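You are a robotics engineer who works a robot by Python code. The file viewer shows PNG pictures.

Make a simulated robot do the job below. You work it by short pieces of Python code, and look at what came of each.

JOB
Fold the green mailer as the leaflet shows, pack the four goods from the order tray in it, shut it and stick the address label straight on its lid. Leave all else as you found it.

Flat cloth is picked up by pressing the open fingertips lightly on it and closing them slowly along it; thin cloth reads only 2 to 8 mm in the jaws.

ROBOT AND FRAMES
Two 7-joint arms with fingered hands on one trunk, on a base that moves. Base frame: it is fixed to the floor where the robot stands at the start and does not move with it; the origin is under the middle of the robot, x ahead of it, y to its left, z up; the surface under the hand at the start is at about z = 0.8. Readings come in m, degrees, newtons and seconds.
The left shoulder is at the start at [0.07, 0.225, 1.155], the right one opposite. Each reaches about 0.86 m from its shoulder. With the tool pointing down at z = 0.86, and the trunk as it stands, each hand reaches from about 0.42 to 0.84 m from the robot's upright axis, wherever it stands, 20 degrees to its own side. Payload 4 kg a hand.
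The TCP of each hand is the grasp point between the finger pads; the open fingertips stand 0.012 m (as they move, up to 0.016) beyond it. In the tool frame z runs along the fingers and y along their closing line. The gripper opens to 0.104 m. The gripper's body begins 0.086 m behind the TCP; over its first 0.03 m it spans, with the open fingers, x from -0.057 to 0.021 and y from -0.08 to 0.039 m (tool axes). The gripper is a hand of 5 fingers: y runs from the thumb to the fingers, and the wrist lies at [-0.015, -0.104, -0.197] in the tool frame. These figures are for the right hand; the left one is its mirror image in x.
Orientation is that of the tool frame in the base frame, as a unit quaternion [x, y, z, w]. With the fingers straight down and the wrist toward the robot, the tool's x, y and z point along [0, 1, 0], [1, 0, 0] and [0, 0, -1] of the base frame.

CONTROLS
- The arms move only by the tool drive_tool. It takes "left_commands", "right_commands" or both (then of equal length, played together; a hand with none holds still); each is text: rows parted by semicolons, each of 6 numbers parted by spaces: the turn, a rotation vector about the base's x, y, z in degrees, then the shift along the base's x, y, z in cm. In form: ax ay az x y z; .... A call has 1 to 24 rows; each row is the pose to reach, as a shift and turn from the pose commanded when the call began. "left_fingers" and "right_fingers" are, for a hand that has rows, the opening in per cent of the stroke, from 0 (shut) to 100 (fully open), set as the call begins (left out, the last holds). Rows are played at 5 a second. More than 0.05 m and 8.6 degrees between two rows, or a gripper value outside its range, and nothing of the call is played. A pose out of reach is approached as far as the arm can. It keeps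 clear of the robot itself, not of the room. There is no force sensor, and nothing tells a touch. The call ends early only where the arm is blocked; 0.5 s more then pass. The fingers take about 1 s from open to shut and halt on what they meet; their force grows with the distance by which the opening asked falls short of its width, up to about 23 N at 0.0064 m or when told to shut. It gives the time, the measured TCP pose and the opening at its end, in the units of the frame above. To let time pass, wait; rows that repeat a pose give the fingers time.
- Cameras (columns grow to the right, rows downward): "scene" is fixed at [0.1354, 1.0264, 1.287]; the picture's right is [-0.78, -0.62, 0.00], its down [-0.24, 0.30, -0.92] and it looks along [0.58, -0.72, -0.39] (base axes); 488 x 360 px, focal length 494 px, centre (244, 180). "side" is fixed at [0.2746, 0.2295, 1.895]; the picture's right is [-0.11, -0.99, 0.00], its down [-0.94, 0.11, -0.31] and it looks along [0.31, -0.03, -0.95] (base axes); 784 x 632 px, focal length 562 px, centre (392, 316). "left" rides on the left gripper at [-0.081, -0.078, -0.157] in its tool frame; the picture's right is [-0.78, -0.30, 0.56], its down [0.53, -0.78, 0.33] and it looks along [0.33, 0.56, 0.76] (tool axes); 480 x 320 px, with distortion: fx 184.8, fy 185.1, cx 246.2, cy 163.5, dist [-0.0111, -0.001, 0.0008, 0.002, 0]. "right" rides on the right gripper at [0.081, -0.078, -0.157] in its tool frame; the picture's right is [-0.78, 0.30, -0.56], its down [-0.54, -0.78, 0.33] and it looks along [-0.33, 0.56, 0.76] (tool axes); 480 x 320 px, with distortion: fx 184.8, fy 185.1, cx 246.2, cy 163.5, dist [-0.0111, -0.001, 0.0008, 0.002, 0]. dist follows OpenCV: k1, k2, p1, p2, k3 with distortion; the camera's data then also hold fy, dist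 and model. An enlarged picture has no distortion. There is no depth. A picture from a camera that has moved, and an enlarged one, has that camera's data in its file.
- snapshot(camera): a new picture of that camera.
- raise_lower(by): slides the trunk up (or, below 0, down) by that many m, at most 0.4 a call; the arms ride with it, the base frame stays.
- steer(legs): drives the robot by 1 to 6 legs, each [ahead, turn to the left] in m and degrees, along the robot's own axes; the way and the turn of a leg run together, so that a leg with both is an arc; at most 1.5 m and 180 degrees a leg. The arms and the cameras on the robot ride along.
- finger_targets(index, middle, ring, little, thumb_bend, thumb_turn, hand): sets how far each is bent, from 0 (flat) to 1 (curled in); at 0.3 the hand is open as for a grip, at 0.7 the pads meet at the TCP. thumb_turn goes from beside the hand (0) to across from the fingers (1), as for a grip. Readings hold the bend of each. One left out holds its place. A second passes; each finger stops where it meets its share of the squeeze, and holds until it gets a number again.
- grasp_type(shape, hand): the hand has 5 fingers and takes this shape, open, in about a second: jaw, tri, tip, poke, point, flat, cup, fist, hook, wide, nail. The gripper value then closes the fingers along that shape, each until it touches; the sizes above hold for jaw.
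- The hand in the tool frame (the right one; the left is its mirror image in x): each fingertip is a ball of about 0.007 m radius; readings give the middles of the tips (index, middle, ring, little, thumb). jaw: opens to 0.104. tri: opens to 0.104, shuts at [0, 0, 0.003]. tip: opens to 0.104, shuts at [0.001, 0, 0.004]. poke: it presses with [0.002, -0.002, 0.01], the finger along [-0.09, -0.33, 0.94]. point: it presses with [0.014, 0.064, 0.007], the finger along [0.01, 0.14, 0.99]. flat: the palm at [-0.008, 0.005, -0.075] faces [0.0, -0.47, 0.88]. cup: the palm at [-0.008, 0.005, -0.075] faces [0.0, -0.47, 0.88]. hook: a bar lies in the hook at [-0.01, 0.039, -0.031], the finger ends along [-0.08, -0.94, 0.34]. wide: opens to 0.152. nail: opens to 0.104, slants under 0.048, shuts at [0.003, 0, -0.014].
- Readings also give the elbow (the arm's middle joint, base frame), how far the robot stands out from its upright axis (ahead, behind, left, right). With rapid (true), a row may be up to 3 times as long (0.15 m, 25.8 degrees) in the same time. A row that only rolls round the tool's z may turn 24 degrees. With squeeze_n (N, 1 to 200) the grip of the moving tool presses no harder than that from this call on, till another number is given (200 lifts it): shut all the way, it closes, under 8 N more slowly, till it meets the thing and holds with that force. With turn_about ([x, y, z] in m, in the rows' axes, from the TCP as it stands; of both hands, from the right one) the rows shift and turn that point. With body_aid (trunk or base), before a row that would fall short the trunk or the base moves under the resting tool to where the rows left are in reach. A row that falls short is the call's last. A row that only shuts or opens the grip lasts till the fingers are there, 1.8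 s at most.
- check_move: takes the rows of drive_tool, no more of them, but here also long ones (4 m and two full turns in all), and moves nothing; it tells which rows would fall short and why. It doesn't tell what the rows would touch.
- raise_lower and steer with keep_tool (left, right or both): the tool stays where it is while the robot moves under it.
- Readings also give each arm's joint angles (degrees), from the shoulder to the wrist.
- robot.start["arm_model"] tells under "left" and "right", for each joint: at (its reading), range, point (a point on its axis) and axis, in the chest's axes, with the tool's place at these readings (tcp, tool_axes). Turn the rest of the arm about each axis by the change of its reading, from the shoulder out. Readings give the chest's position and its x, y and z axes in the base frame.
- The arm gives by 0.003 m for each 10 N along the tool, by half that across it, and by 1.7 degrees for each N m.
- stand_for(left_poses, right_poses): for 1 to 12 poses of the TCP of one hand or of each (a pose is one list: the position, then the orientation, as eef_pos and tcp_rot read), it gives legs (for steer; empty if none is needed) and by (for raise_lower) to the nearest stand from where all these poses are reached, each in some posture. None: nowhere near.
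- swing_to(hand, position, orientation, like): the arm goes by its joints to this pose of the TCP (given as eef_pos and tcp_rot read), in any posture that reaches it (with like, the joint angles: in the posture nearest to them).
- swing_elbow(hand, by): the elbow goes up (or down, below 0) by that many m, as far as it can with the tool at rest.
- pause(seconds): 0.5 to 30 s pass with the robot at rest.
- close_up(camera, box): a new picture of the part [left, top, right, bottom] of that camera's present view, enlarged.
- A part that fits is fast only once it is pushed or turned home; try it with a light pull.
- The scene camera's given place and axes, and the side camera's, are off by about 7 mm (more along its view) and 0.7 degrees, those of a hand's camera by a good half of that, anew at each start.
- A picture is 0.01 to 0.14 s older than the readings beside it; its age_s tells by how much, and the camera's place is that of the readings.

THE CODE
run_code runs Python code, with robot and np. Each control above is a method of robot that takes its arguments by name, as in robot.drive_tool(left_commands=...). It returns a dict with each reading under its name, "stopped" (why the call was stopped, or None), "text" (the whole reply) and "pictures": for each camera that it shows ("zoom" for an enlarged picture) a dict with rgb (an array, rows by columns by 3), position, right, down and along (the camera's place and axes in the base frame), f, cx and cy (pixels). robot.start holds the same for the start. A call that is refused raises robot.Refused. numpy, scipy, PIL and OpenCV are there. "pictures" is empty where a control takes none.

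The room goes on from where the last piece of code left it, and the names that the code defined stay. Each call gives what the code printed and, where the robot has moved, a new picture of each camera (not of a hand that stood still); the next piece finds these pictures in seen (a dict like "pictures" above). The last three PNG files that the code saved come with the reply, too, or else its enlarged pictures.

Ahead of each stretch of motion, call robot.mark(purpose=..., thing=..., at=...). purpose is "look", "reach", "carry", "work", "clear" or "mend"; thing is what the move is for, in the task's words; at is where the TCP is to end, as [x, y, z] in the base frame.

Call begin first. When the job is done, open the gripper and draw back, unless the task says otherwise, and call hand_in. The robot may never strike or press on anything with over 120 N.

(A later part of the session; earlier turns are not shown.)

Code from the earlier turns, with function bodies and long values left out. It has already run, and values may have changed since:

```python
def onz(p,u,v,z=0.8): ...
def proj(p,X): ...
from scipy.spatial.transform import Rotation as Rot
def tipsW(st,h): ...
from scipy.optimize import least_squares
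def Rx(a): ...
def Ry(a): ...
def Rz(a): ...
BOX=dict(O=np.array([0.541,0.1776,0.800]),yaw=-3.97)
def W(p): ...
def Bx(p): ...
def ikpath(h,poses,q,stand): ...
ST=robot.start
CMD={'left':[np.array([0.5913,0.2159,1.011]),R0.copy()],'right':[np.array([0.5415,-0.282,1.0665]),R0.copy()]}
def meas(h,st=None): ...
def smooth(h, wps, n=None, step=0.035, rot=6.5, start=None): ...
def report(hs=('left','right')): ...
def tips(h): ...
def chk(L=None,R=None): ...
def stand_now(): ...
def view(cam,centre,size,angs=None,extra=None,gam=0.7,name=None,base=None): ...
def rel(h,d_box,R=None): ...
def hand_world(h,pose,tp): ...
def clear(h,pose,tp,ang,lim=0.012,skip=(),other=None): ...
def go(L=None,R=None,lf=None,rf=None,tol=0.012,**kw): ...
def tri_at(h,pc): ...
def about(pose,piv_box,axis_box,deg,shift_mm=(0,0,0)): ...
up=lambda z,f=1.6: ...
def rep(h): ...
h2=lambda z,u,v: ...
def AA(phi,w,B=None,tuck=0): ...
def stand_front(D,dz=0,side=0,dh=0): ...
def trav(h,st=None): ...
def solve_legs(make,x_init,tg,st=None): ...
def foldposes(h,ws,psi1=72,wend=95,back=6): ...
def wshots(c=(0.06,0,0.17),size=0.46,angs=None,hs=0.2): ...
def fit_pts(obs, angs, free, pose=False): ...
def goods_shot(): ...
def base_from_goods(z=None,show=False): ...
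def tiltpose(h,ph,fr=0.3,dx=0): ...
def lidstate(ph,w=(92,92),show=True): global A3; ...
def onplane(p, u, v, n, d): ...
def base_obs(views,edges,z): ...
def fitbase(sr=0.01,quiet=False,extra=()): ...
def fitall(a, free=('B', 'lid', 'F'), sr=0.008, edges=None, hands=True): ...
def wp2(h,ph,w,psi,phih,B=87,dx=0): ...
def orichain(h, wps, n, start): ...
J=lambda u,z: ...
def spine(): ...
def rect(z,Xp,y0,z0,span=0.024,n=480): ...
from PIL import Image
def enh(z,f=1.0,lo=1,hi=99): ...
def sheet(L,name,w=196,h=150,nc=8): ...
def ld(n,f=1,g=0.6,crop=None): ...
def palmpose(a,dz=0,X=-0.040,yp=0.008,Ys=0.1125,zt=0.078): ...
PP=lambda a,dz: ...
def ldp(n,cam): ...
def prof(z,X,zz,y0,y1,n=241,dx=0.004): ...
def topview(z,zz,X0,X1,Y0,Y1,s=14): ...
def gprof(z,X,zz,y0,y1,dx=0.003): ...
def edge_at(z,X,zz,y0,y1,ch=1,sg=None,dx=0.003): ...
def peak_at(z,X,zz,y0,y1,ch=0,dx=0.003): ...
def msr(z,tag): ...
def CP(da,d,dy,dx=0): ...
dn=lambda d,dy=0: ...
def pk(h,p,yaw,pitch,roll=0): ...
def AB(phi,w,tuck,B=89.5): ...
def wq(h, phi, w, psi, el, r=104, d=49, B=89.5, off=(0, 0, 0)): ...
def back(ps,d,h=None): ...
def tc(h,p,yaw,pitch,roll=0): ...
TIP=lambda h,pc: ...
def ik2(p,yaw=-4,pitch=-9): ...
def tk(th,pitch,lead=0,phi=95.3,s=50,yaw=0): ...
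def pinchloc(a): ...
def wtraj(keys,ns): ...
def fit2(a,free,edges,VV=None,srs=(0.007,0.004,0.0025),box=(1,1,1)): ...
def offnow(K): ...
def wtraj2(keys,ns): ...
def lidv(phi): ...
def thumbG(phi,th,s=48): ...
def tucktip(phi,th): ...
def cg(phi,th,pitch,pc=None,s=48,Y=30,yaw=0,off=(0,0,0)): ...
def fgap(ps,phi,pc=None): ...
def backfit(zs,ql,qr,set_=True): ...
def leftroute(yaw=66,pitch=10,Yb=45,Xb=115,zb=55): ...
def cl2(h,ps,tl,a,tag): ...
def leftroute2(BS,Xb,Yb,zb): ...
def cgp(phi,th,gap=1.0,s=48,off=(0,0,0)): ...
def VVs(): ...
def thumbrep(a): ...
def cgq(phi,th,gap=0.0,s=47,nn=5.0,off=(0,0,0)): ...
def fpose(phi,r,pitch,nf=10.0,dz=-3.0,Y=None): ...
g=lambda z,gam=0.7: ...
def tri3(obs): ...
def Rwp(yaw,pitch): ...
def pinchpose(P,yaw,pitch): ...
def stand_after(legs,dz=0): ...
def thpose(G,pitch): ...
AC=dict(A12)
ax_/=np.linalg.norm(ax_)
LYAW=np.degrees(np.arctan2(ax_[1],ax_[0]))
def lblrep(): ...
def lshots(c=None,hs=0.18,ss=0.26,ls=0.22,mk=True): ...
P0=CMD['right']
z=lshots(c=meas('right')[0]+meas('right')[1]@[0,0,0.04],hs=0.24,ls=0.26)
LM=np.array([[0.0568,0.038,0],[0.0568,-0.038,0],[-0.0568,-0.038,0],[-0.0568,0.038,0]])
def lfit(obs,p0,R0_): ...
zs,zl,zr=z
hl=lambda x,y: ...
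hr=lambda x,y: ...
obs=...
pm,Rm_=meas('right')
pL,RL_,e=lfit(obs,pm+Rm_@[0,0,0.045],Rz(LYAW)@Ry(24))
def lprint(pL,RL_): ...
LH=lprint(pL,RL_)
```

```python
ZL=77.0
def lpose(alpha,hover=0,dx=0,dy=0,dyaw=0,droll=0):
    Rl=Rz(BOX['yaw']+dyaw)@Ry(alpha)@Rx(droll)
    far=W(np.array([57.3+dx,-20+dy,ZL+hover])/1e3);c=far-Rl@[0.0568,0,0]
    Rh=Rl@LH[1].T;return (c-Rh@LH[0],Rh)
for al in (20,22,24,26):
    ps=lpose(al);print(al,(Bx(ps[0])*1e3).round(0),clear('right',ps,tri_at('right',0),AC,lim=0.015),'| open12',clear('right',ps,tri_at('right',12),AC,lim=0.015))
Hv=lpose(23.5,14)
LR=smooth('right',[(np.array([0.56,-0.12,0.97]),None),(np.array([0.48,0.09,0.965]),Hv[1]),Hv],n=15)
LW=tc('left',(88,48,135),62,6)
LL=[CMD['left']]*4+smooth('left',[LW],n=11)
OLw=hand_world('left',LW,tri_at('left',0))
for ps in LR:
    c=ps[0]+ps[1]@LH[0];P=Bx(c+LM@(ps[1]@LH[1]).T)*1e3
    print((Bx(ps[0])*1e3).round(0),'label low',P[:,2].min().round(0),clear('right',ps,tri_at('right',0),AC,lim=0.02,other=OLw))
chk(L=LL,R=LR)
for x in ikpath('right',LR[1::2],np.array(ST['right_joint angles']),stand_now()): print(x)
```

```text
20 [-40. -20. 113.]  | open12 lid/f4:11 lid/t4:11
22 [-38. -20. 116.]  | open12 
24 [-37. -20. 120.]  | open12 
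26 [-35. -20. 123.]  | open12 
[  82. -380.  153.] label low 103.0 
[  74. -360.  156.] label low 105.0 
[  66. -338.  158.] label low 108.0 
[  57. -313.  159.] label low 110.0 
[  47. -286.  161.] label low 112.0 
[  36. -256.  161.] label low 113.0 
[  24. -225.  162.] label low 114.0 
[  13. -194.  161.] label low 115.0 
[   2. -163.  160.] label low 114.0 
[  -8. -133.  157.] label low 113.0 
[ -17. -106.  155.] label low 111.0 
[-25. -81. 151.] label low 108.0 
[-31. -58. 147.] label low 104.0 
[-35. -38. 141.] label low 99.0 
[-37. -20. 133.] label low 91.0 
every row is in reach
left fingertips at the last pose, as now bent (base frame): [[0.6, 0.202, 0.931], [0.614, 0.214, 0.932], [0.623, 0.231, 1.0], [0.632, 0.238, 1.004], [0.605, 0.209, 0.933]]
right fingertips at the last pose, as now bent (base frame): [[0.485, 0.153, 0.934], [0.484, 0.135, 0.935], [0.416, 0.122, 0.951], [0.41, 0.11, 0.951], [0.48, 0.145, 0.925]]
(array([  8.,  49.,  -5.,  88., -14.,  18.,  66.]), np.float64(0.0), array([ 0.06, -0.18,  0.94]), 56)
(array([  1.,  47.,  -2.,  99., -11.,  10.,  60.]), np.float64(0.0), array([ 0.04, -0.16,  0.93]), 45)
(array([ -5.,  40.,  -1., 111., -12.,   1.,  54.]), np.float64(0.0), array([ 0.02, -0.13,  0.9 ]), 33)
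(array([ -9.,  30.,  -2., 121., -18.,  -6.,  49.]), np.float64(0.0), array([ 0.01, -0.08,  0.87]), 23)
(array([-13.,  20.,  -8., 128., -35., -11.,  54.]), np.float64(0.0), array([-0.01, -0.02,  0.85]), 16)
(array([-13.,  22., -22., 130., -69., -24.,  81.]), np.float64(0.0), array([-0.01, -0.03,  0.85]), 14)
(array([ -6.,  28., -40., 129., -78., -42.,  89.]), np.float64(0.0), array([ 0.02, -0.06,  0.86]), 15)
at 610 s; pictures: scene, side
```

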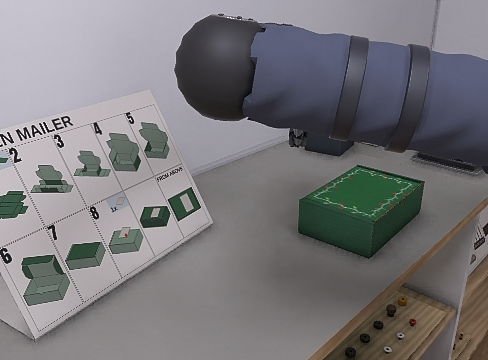

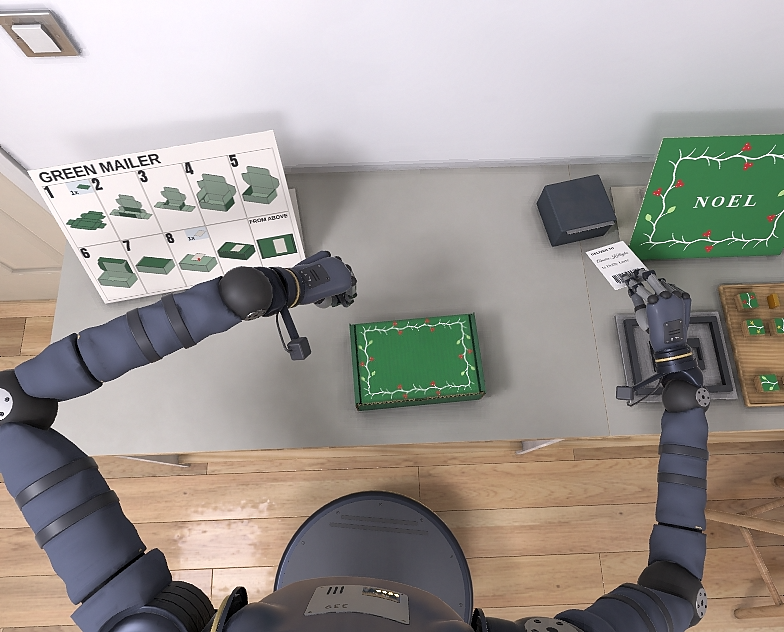

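```python
ALP=19.5
Hv=lpose(ALP,14)
LR=smooth('right',[(np.array([0.56,-0.12,0.97]),None),(np.array([0.48,0.09,0.96]),Hv[1]),Hv],n=15)
robot.mark(purpose='carry',thing='address label',at=list(map(float,lpose(ALP)[0])))
ok=go(L=LL,R=LR);report()
def lshots2():
    pm,Rm_=meas('right');P=pm+Rm_@LH[0]+LM@(Rm_@LH[1]).T;ex=P
    zs=view('side',(0,-0.01,0.09),0.3,gam=0.8,extra=ex);zl=view('left',(0,-0.02,0.095),0.24,gam=0.8,extra=ex);zr=view('right',(0,-0.02,0.095),0.24,gam=0.7,extra=ex)
    Image.fromarray(zs['im']).save('a.png');Image.fromarray(np.hstack([up(zl),up(zr)])).save('b.png');return zs,zl,zr
z=lshots2()
```

```text
left tcp(box) [ 85.8  47.2 133.4] err mm [-2.2 -0.7 -1.6] deg [-0.3 -0.   0.1] w 0.0 q [  95   32 -104   96   79  -37   20] el [0.46 0.62 1.18]
right tcp(box) [-39.8 -18.8 125.5] err mm [ 0.2  0.8 -0.7] deg [ 0.1 -0.2 -0.1] w 0.0 q [ -18   12  -30  123 -107  -26  106] el [-0.03  0.03  0.84]
t 614.7 chest z 1.1572
at 615 s; pictures: scene, right, left, side, a.png, b.png
```

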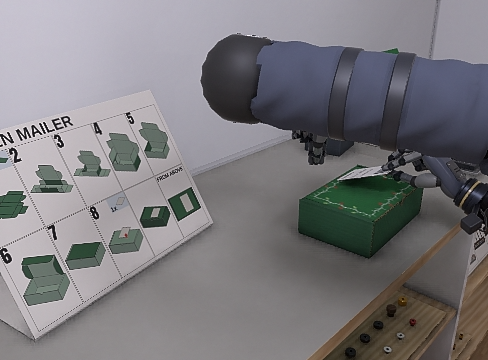

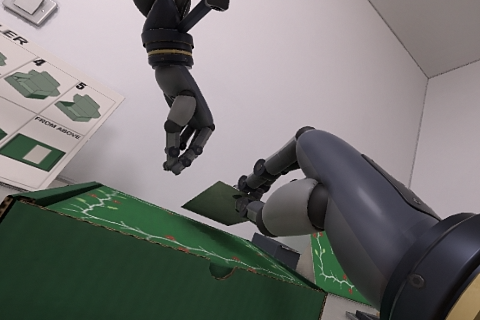

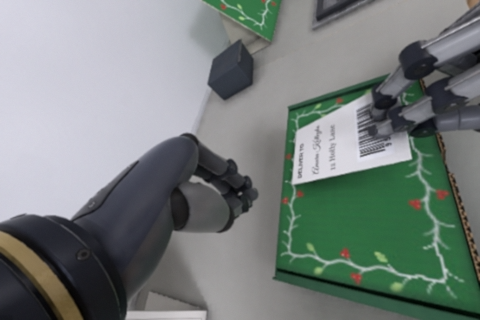

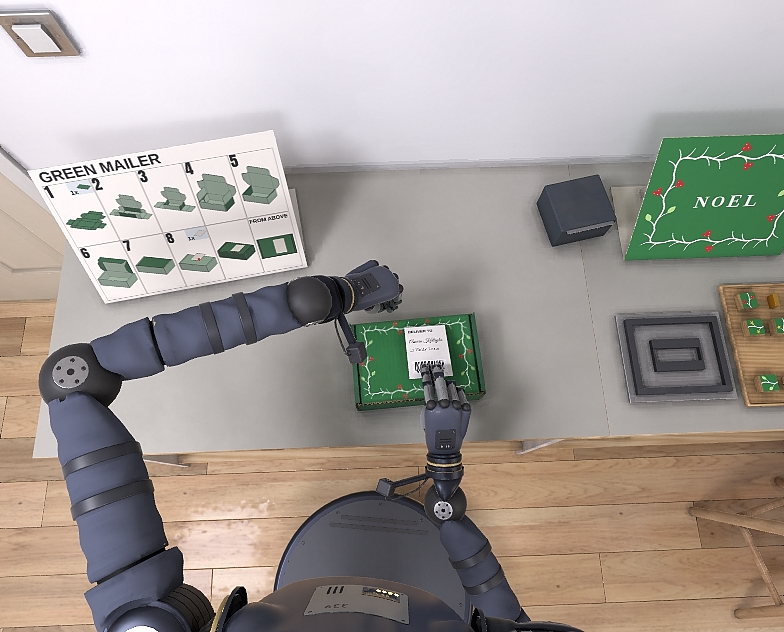

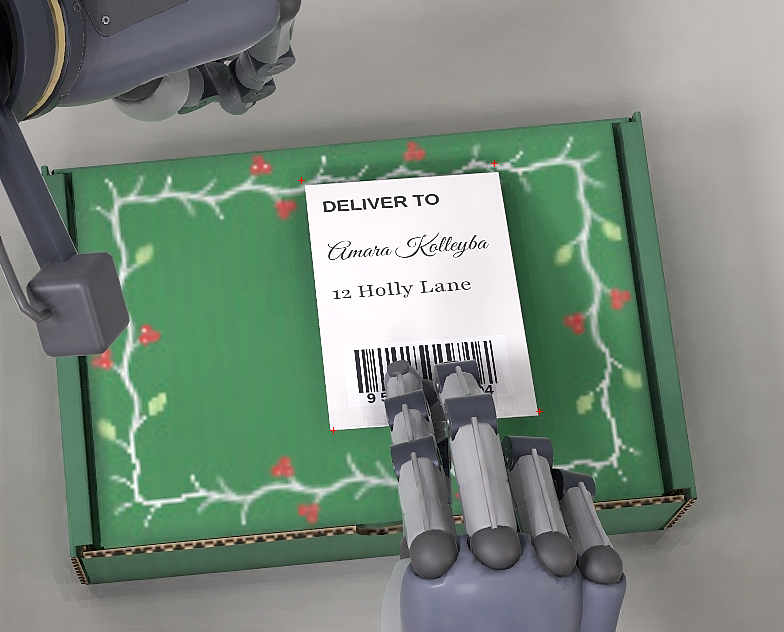

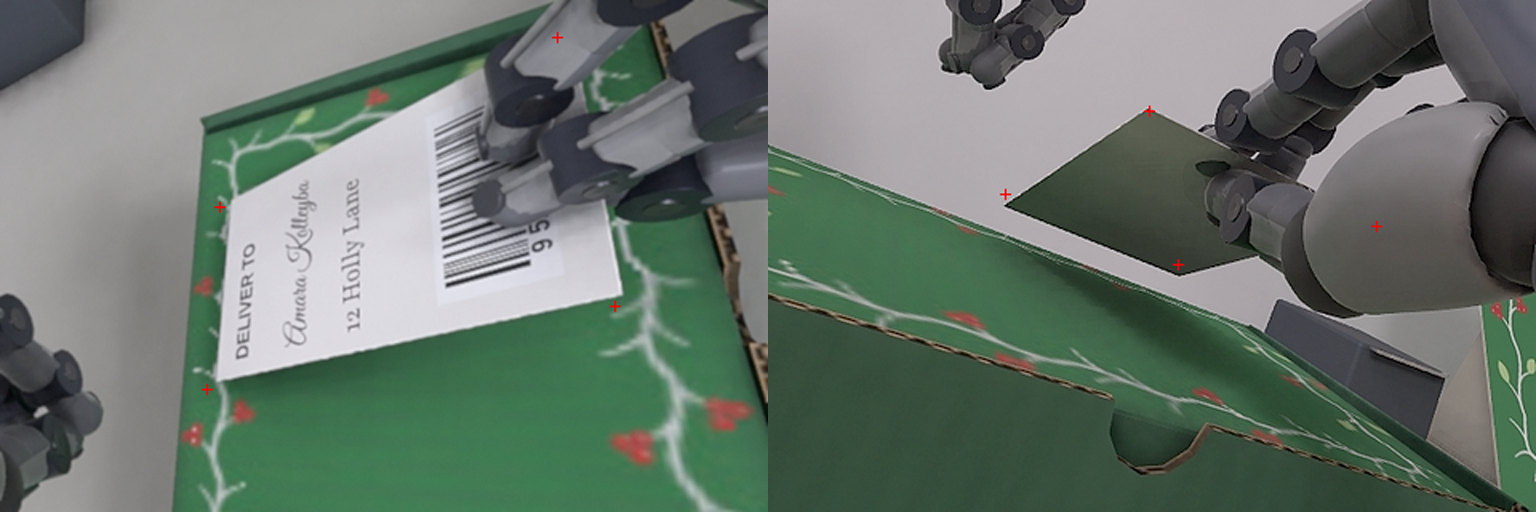

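```python
zs,zl,zr=z
obs=[(zs,0,(305,184.5)),(zs,1,(498.5,171.5)),(zs,2,(537.5,415.5)),(zs,3,(329.5,429.5)),(zr,0,hr(1004,206)),(zr,3,hr(1150,109)),(zr,1,hr(1180,275))]
pm,Rm_=meas('right');pL,RL_,e=lfit(obs,pm+Rm_@LH[0],Rm_@LH[1]);print('res',e);LH2=lprint(pL,RL_)
print((Bx(pL+LM@RL_.T)*1e3).round(1))
for nm,q,zz in [('lid back L',(73,175),77),('lid back R',(613,121),77),('lid front L',(103,543),75),('lid front R',(663,493),75),('wall BL',(42,168),77),('wall BR',(640,113),77)]:
    print(nm,(Bx(onz(zs,*q,0.8005+zz/1e3))*1e3).round(1))
# lid height from shared print marks
for nm,s_,l_,r_ in [('berry front-left in',(283,467),(630,445),(962,320)),('berry front-left out',(309,512),(728,413),(1015,362))]:
    X,res=tri3([(zs,s_),(zr,hr(*r_))]);X2,res2=tri3([(zs,s_),(zl,hl(*l_))]);print(nm,(Bx(X)*1e3).round(1),res,(Bx(X2)*1e3).round(1),res2)
zc=view('scene',(0,-0.02,0.09),0.26,gam=0.6,extra=pL+LM@RL_.T);Image.fromarray(up(zc)).save('c.png');print(ST['clock'])
```

```text
res 0.848997023063555
label centre [0.5204 0.1431 0.9083] box [  2.8 -19.6 107.8] yaw,pitch,roll (rel box) [-1.2 21.4  0. ]
 tips from near edge [[14.0, 8.7, 4.7], [14.2, -8.3, 5.1], [12.8, 0.4, -4.4]]
 in hand [-0.3 -3.6 46. ] x axis [-0.009 -0.057  0.998] normal [0.081 0.995 0.058]
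[[ 56.5  17.3  87.1]
 [ 54.9 -58.7  87. ]
 [-50.9 -56.4 128.5]
 [-49.2  19.6 128.6]]
lid back L [ 72.6 107.8  77. ]
lid back R [  74.4 -108.1   77. ]
lid front L [-73.6 107.6  75. ]
lid front R [ -75.1 -106.9   75. ]
wall BL [ 76.7 119.8  77. ]
wall BR [  76.7 -119.3   77. ]
berry front-left in [-50.6  36.7  72.3] [0.1, 0.1] [-51.6  36.2  80.4] [0.8, 0.8]
berry front-left out [-68.9  28.4  72.5] [0.0, 0.0] [-69.9  28.2  80.2] [0.6, 0.6]
614.7
at 615 s; pictures: c.png
```

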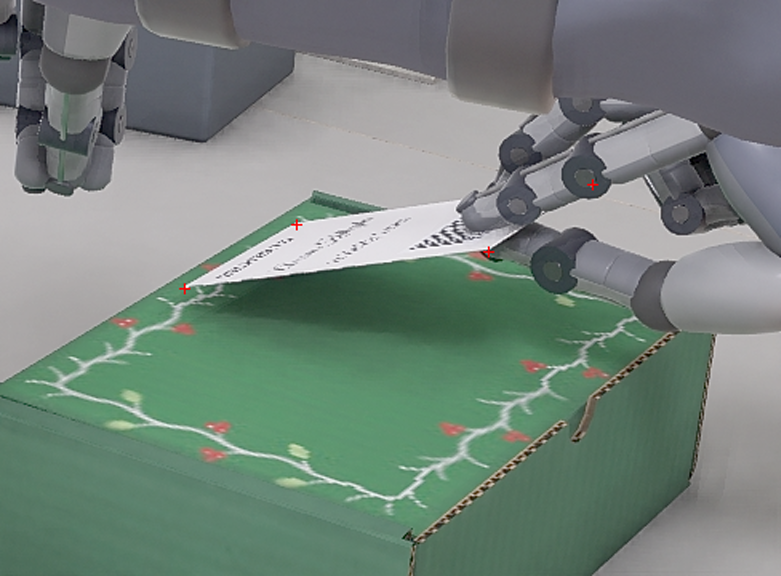

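```python
TL=tipsW(ST,'left')[[0,1,4]];print(tips('left')[[0,1,4]])
za=view('scene',Bx(TL.mean(0)),0.1,gam=0.7,extra=TL);zb=view('right',Bx(TL.mean(0)),0.1,gam=0.7,extra=TL)
Image.fromarray(np.hstack([up(za)[:512],up(zb)])).save('b.png')
for nm,s_,c_ in [('berry front-left in',(283,467),(452,430)),('berry front-left out',(309,512),(516,437)),('berry back-left in',(286,210),(183,329)),('berry back-left out',(261,166),(124,323)),('berry front-right in',(574,324),(470,258))][:4]:
    X,res=tri3([(zs,s_),(zc,(c_[0]/1.6,c_[1]/1.6))]);print(nm,(Bx(X)*1e3).round(1),res)
for nm,s_,c_ in [('label FL',(305,184.5),(185,288)),('label NL',(329.5,429.5),(489,251))]:
    X,res=tri3([(zs,s_),(zc,(c_[0]/1.6,c_[1]/1.6))]);print(nm,(Bx(X)*1e3).round(1),res)
for nm,s_,l_ in [('label FL',(305,184.5),(218,381)),('label NL',(329.5,429.5),(623,293)),('berry back-left in',(286,210),(243,411))]:
    X,res=tri3([(zs,s_),(zl,hl(*l_))]);print('left cam',nm,(Bx(X)*1e3).round(1),res)
```

```text
[[ 80.6  39.7 130.6]
 [ 95.2  51.  131.2]
 [ 86.2  47.7 132.2]]
berry front-left in [-51.1  36.5  73.9] [0.1, 0.1]
berry front-left out [-69.   28.5  73.8] [0.1, 0.1]
berry back-left in [50.9 25.4 76.3] [0.5, 0.5]
berry back-left out [69.5 33.3 76.2] [0.1, 0.1]
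label FL [56.6 17.2 87.3] [0.3, 0.3]
label NL [-49.4  20.  129.1] [0.2, 0.2]
left cam label FL [54.4 17.  91.8] [1.2, 1.2]
left cam label NL [-50.5  20.3 136.4] [0.3, 0.3]
left cam berry back-left in [47.5 25.3 84.1] [0.6, 0.6]
at 615 s; pictures: b.png
```

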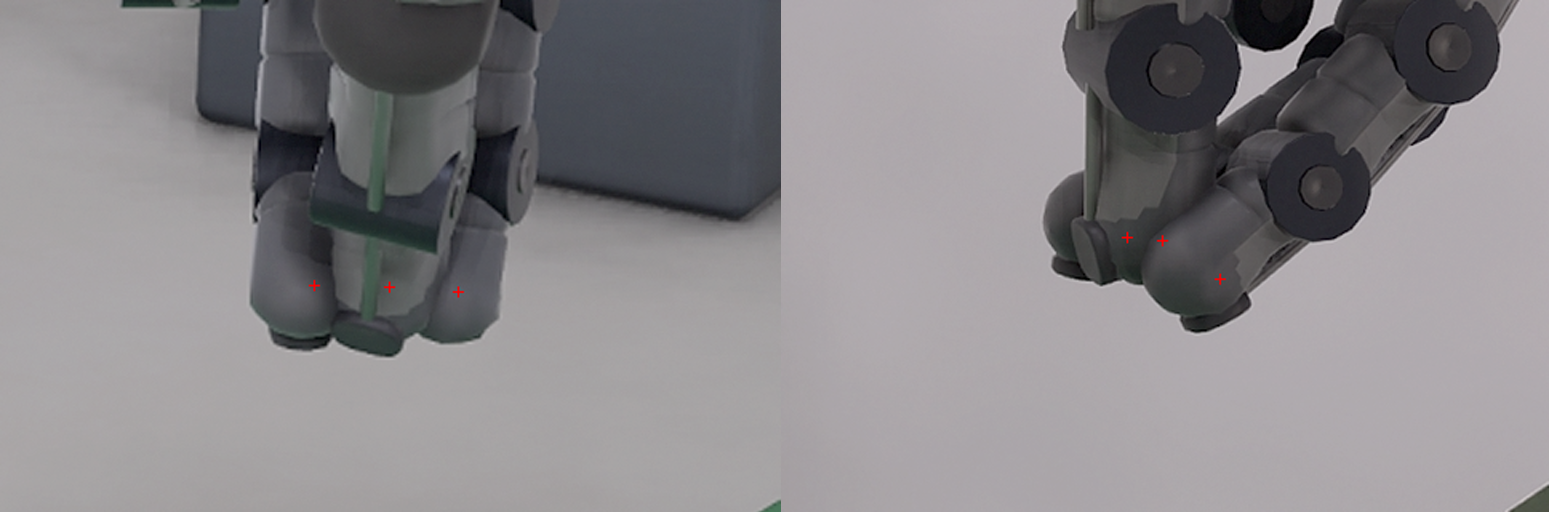

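```python
LH=LH2;ZL=75.7
Pl=lpose(18,-0.7,dx=-0.5)
ioff=(tipsW(ST,'left')[0]-meas('left')[0])
def lidx(p): return (W(np.array(p,float)/1e3)-ioff,LW[1])
LR=[lpose(20.5,8,dx=-0.7),lpose(19.3,4.5,dx=-0.5),lpose(18.4,2,dx=-0.5),lpose(18,0.4,dx=-0.5),Pl]
LL=smooth('left',[lidx((52,-12,118)),lidx((48,-20,95))],n=6)
print(clear('left',LL[-1],tri_at('left',0),AC,lim=0.02,other=hand_world('right',Pl,tri_at('right',0))))
ok=go(L=LL,R=LR);report();print(tips('left')[[0,1,4]])
z=lshots2();zc=view('scene',(0,-0.02,0.09),0.22,gam=0.6);Image.fromarray(up(zc)).save('c.png')
```

```text
lid/t4:10 lid/t1:10 lid/t0:11 B/t1:16
left tcp(box) [ 52.2 -10.9  97.4] err mm [-0.9  1.5 -0.4] deg [-0.2  0.1  0.1] w 0.0 q [  93   22 -106   96   66  -36   36] el [0.47 0.57 1.17]
right tcp(box) [-41.9 -19.6 105.9] err mm [-1.2  0.6 -1.8] deg [-0.   0.   0.2] w 0.0 q [ -14   19  -34  118 -115  -34  119] el [-0.02 -0.    0.84]
t 616.3 chest z 1.1559
[[ 47.1 -18.5  94.6]
 [ 61.7  -7.2  95.2]
 [ 52.6 -10.4  96.2]]
at 616 s; pictures: scene, right, left, side, a.png, b.png, c.png
```

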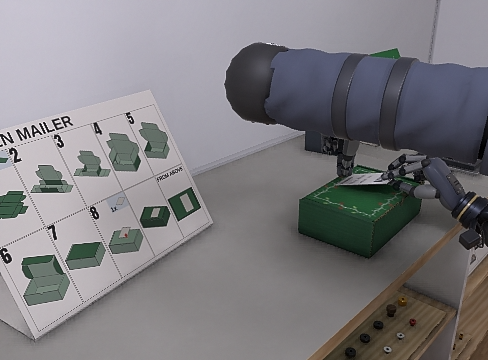

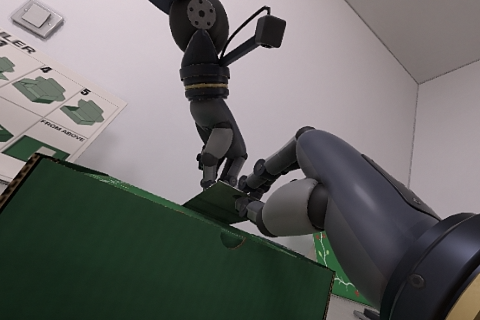

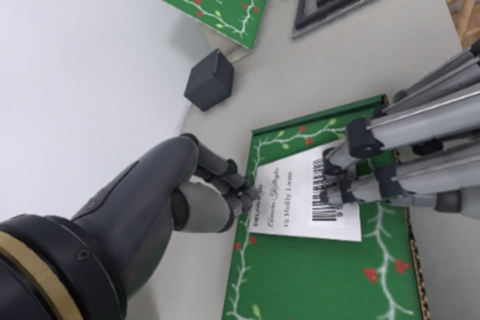

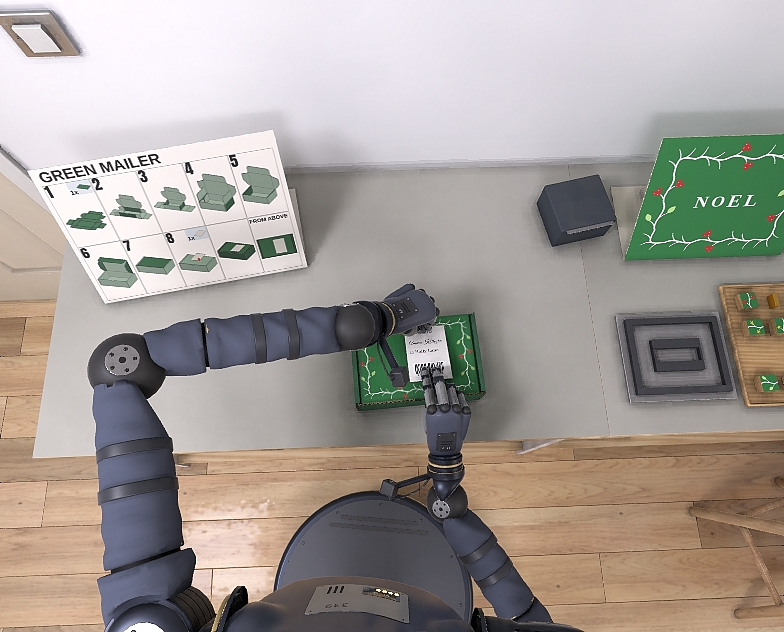

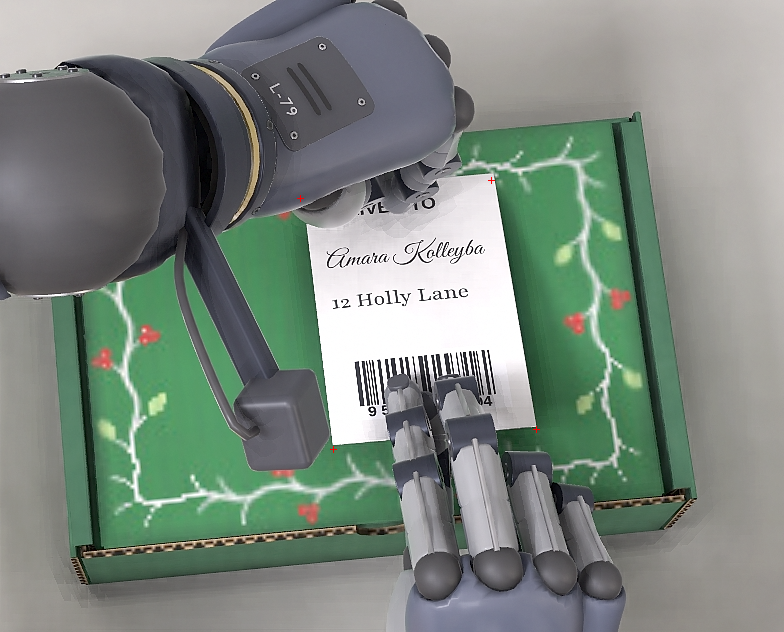

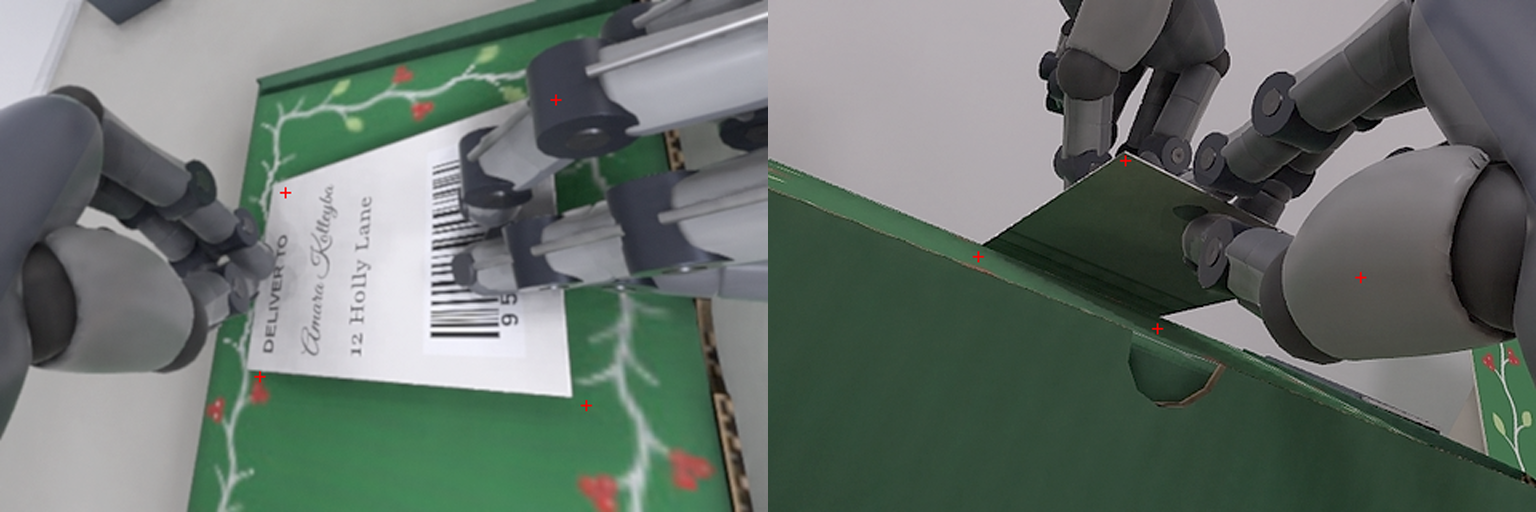

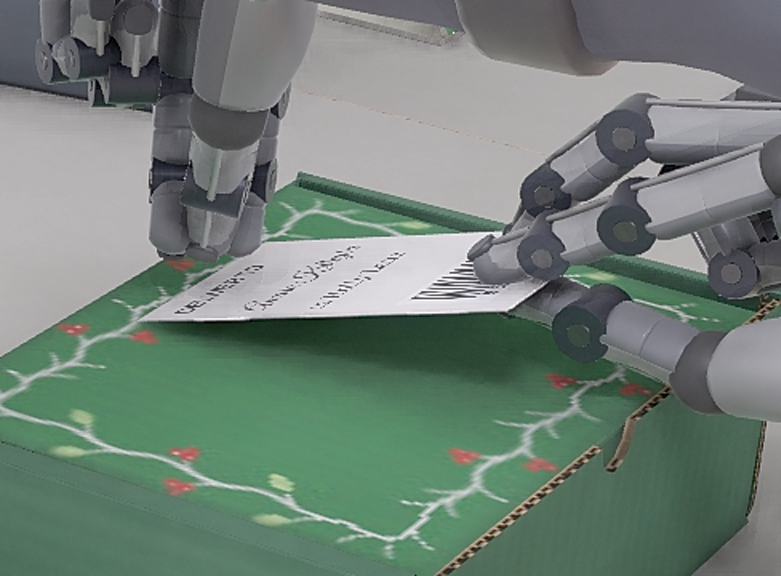

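```python
zs,zl,zr=z
z2=view('side',(0,-0.02,0.09),0.16,gam=1.0);Image.fromarray(z2['im']).save('a.png')
obs=[(zs,1,(496.5,174.5)),(zs,2,(535,428)),(zs,3,(330.5,444.5)),(zr,0,hr(982,245)),(zr,3,hr(1124,152)),(zr,1,hr(1162,315)),(zc,0,np.array([143,321])/1.6),(zc,3,np.array([505,313])/1.6)]
pm,Rm_=meas('right');pL,RL_,e=lfit(obs,pm+Rm_@LH[0],Rm_@LH[1]);print('res',e);LH3=lprint(pL,RL_)
print((Bx(pL+LM@RL_.T)*1e3).round(1))
print(clear('right',meas('right'),tri_at('right',10),AC,lim=0.02))
```

```text
res 1.2797646507438682
label centre [0.5201 0.1435 0.8946] box [  2.5 -19.2  94.1] yaw,pitch,roll (rel box) [-0.7 16.9 -0.9]
 tips from near edge [[14.0, 8.0, 2.1], [14.5, -9.0, 2.3], [13.6, 0.0, -8.7]]
 in hand [-0.  -0.1 46. ] x axis [-0.022 -0.036  0.999] normal [0.092 0.995 0.038]
[[ 57.2  18.1  77.1]
 [ 56.6 -57.9  78.2]
 [-52.1 -56.6 111.2]
 [-51.5  19.4 110.1]]
lid/f4:4 lid/t4:4 F/f4:7 tuck/f4:9 F/t4:11 tuck/t4:13 lid/thenar:15
at 616 s; pictures: a.png
```

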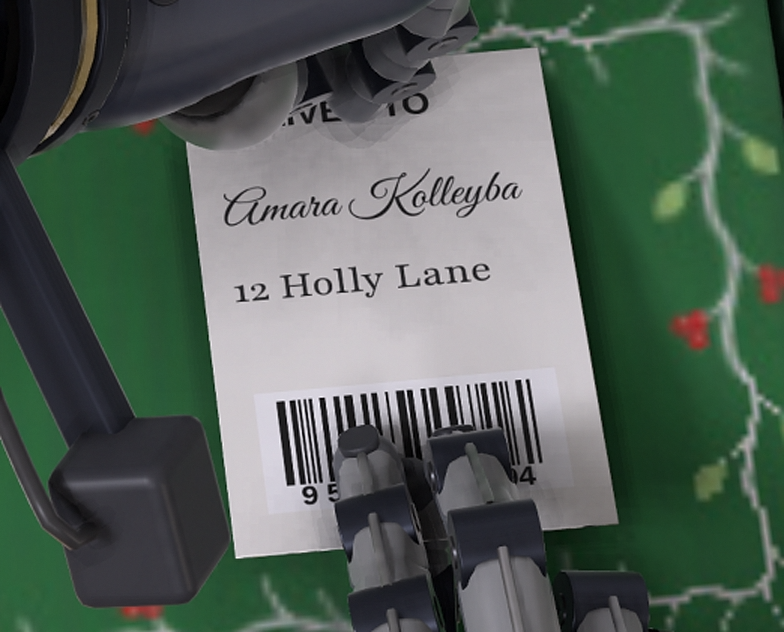

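```python
robot.mark(purpose='work',thing='address label on the lid',at=list(map(float,lidx((48,-21,84.5))[0])))
Pc=about(CMD['right'],Bx(pL),(0,0,1),0.7,(0,-0.3,-0.3))
ok=go(L=[lidx((48,-21,91.5)),lidx((48,-21,88)),lidx((48,-21,85.5)),lidx((48,-21,84.3))],R=[Pc]*4)
report();print(tips('left')[[0,1,4]])
z=lshots2();zc=view('scene',(0,-0.02,0.09),0.22,gam=0.6);Image.fromarray(up(zc)).save('c.png')
```

```text
left tcp(box) [ 53.6 -14.   90.2] err mm [ 0.4 -0.6  3.1] deg [-0.4 -0.2 -0. ] w 0.0 q [  92   22 -106   95   65  -36   37] el [0.48 0.56 1.16]
right tcp(box) [-41.5 -20.  105.5] err mm [-0.8  1.1 -1.9] deg [ 0.   0.  -0.1] w 0.0 q [ -14   19  -34  118 -115  -34  120] el [-0.02 -0.01  0.84]
t 617.2 chest z 1.1548
[[ 47.9 -20.6  87. ]
 [ 63.  -10.3  88. ]
 [ 54.  -13.5  89. ]]
at 617 s; pictures: scene, left, side, a.png, b.png, c.png
```

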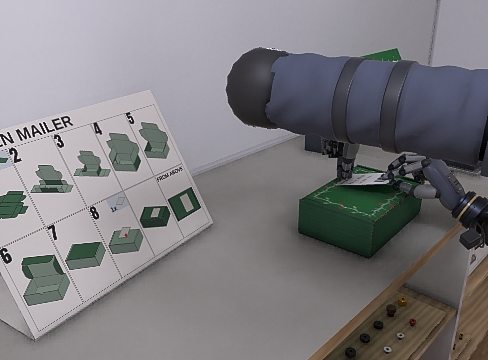

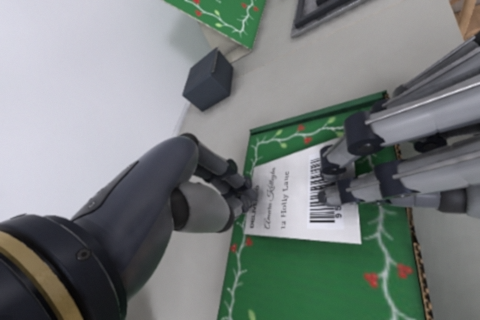

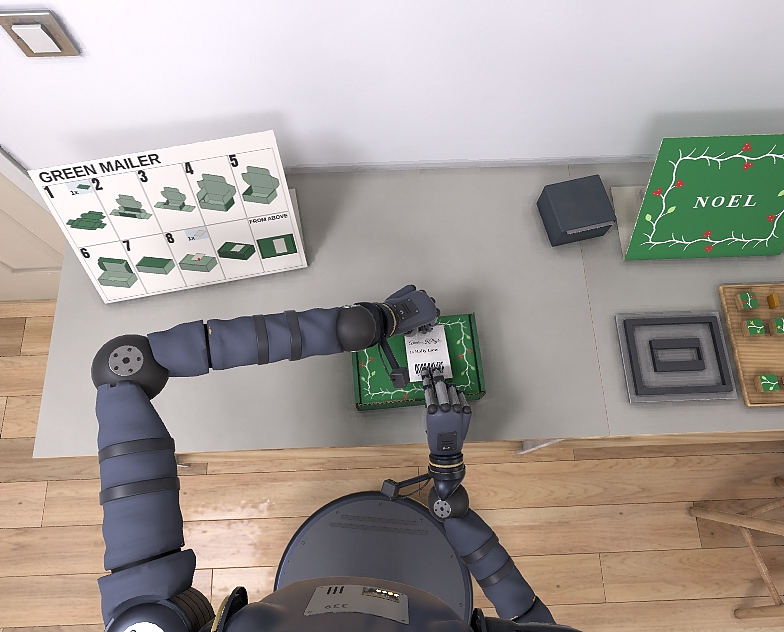

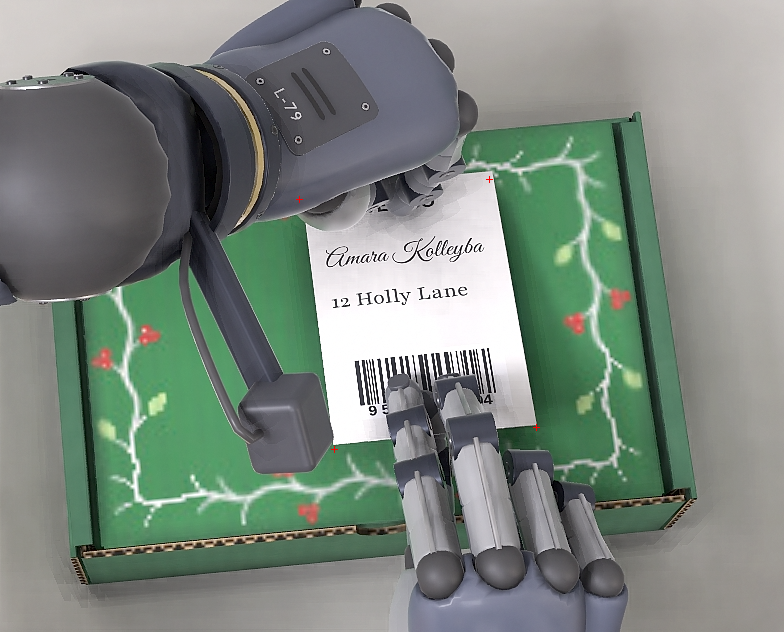

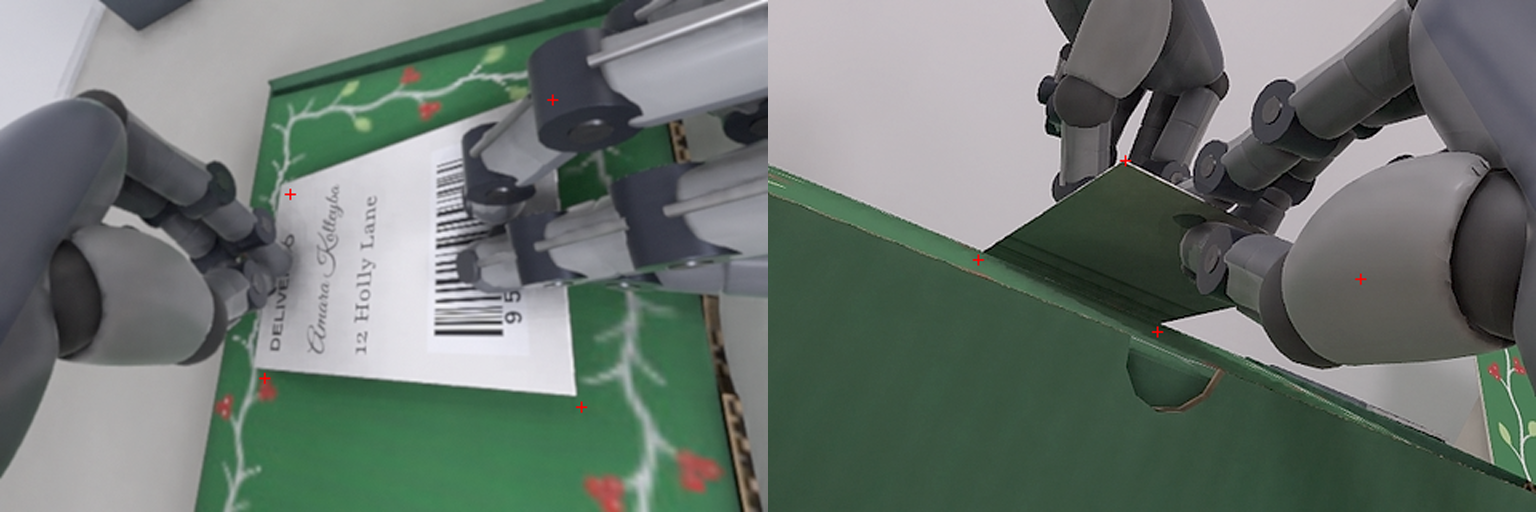

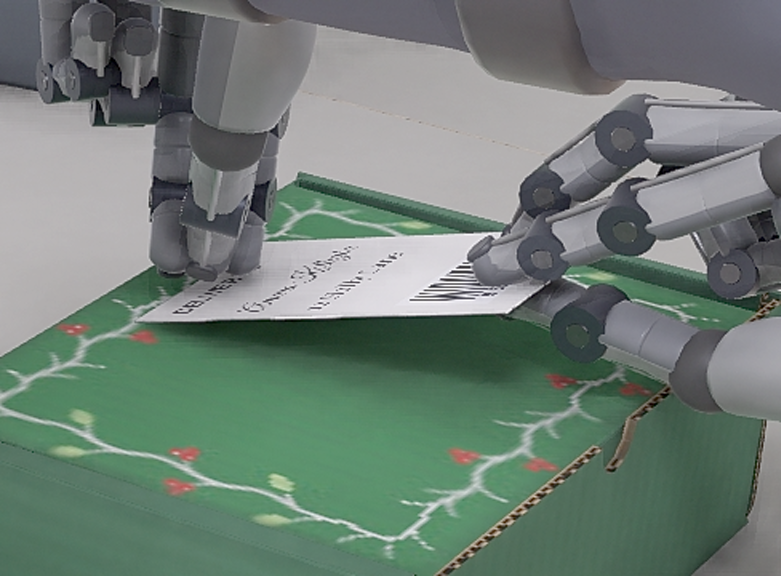

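```python
robot.mark(purpose='clear',thing='address label',at=list(map(float,rel('right',(-55,0,4))[0])))
ok=go(L=[lidx((48,-21,83.5))],R=[CMD['right']],rf=11)
report();print(tips('right')[[0,1,4]])
Rr=CMD['right'][1]
LR=[rel('right',d,Rr) for d in ((-4,0,0),(-10,0,0),(-17,0,0),(-26,0,0.5),(-40,0,2),(-55,0,4))]
LL=[lidx((48,-21,zz)) for zz in (83.5,83.2,82.8,82.0,81.2,80.8)]
ok=go(L=LL,R=LR);report();print(tips('left')[[0,1,4]])
def lshots3():
    zs=view('side',(0,-0.01,0.077),0.3,gam=0.9);zl=view('left',(0,-0.02,0.078),0.24,gam=0.8);zr=view('right',(0,-0.02,0.08),0.2,gam=0.7);zc=view('scene',(0,-0.02,0.08),0.22,gam=0.6)
    Image.fromarray(zs['im']).save('a.png');Image.fromarray(np.hstack([up(zl),up(zr)])).save('b.png');Image.fromarray(up(zc)).save('c.png');return zs,zl,zr,zc
z=lshots3()
```

```text
left tcp(box) [ 51.8 -13.4  87.9] err mm [-1.4  0.   1.6] deg [-0.6 -0.1 -0. ] w 0.0 q [  91   22 -106   95   65  -36   37] el [0.47 0.56 1.15]
right tcp(box) [-42.2 -19.6 105.8] err mm [-1.5  1.5 -1.6] deg [-0.  -0.  -0.1] w 0.0154 q [ -14   19  -34  118 -115  -34  120] el [-0.02 -0.01  0.84]
t 618.7 chest z 1.1547
[[-34.9 -11.2 118.3]
 [-35.2 -28.8 116.9]
 [-44.1 -17.4  87.7]]
left tcp(box) [ 50.8 -13.4  86.1] err mm [-2.4  0.   2.5] deg [-0.4 -0.2 -0. ] w 0.0 q [  91   22 -106   95   64  -36   37] el [0.47 0.56 1.16]
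right tcp(box) [-99.2 -20.8 110.5] err mm [-3.5  0.2 -0.9] deg [-0.  -0.  -0.1] w 0.0127 q [ -22   25  -37  124 -118  -40  120] el [-0.06 -0.03  0.87]
t 620.6 chest z 1.1547
[[ 45.1 -20.   82.9]
 [ 60.2  -9.7  83.9]
 [ 51.2 -12.9  84.9]]
at 621 s; pictures: scene, right, left, side, a.png, b.png, c.png
```

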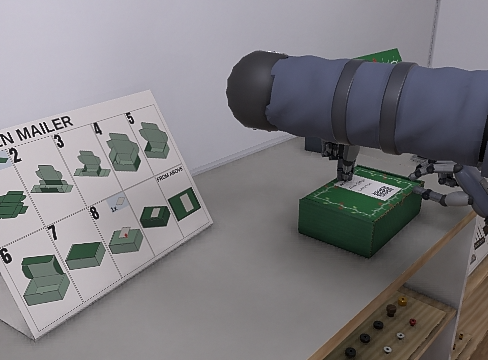

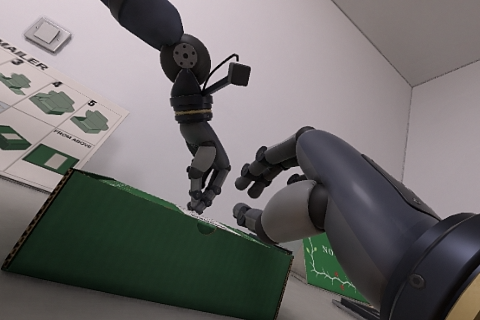

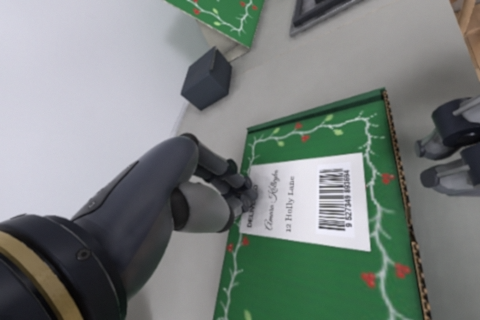

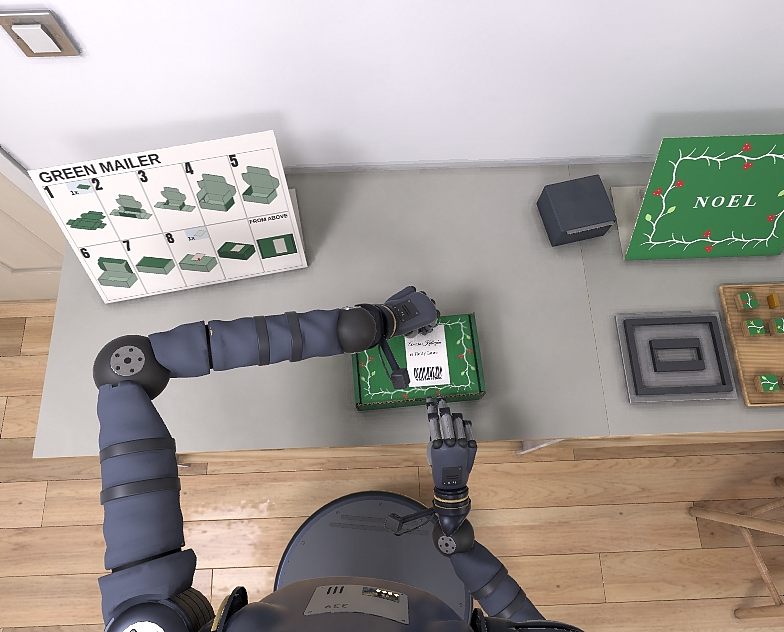

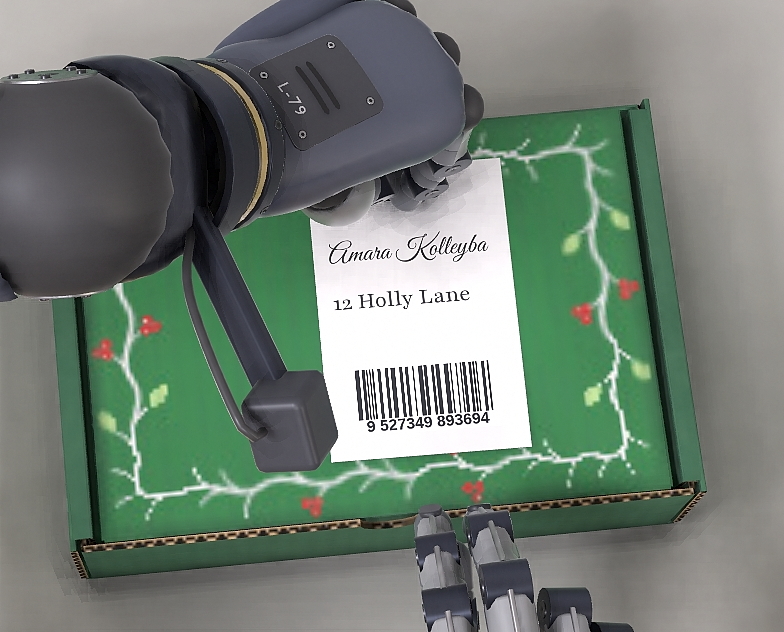

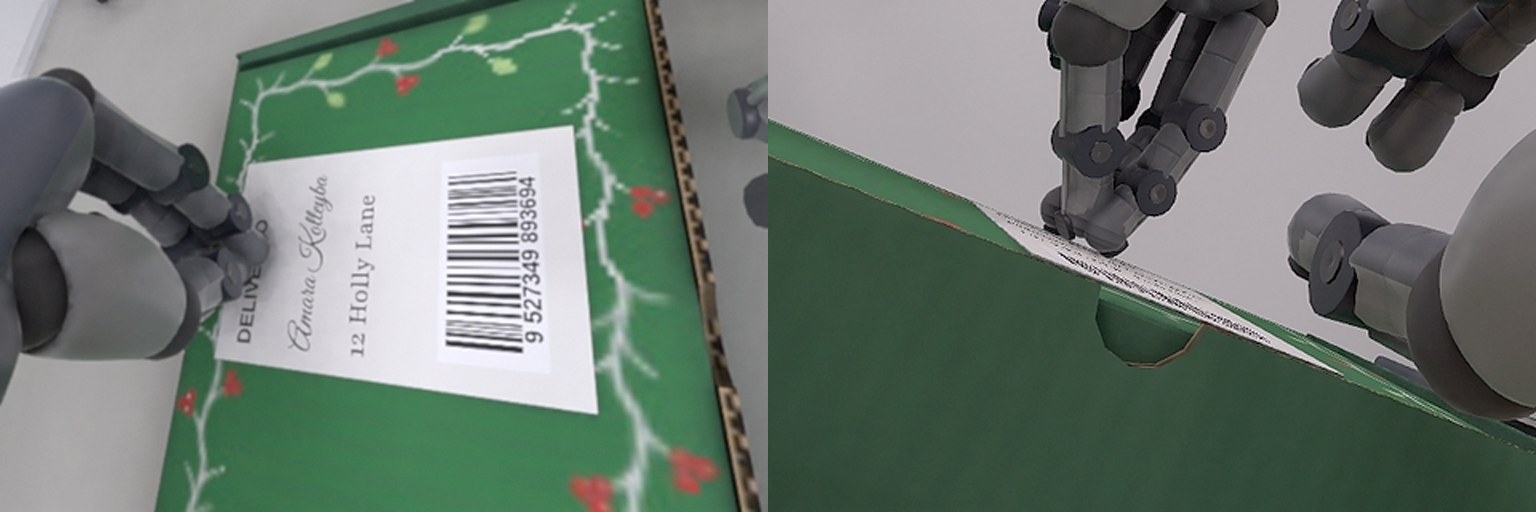

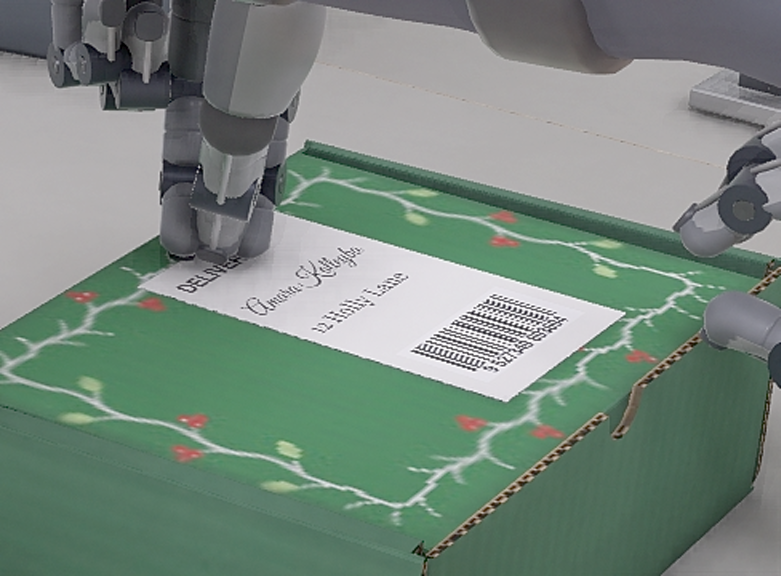

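```python
robot.mark(purpose='work',thing='address label on the lid',at=list(map(float,lidx((47,-21,78))[0])))
pr,Rr=CMD['right']
LR=smooth('right',[(pr+[-0.005,-0.03,0.04],Rr),(np.array([0.44,-0.03,0.99]),Rwp(3,50))],n=8)
LL=[lidx((47.5,-21,zz)) for zz in (79.5,78.3,77.6,77.6,77.6,77.6,77.6,77.6)]
ok=go(L=LL,R=LR,rf=60,tol=0.014);report();print(tips('left')[[0,1,4]])
z=lshots3()
```

```text
left tcp(box) [ 50.9 -13.8  85.6] err mm [-1.8 -0.4  5.2] deg [-0.6 -0.4 -0. ] w 0.0 q [  90   22 -106   95   63  -35   38] el [0.48 0.56 1.16]
right tcp(box) [ -75.4 -192.1  188. ] err mm [-0.1  1.6 -1.5] deg [-0.1 -0.3  0. ] w 0.0643 q [-31  69   6 142 -28 -32  88] el [-0.04 -0.22  1.05]
t 622.7 chest z 1.1608
[[ 45.2 -20.5  82.4]
 [ 60.4 -10.1  83.4]
 [ 51.3 -13.3  84.4]]
at 623 s; pictures: scene, right, side, a.png, b.png, c.png
```

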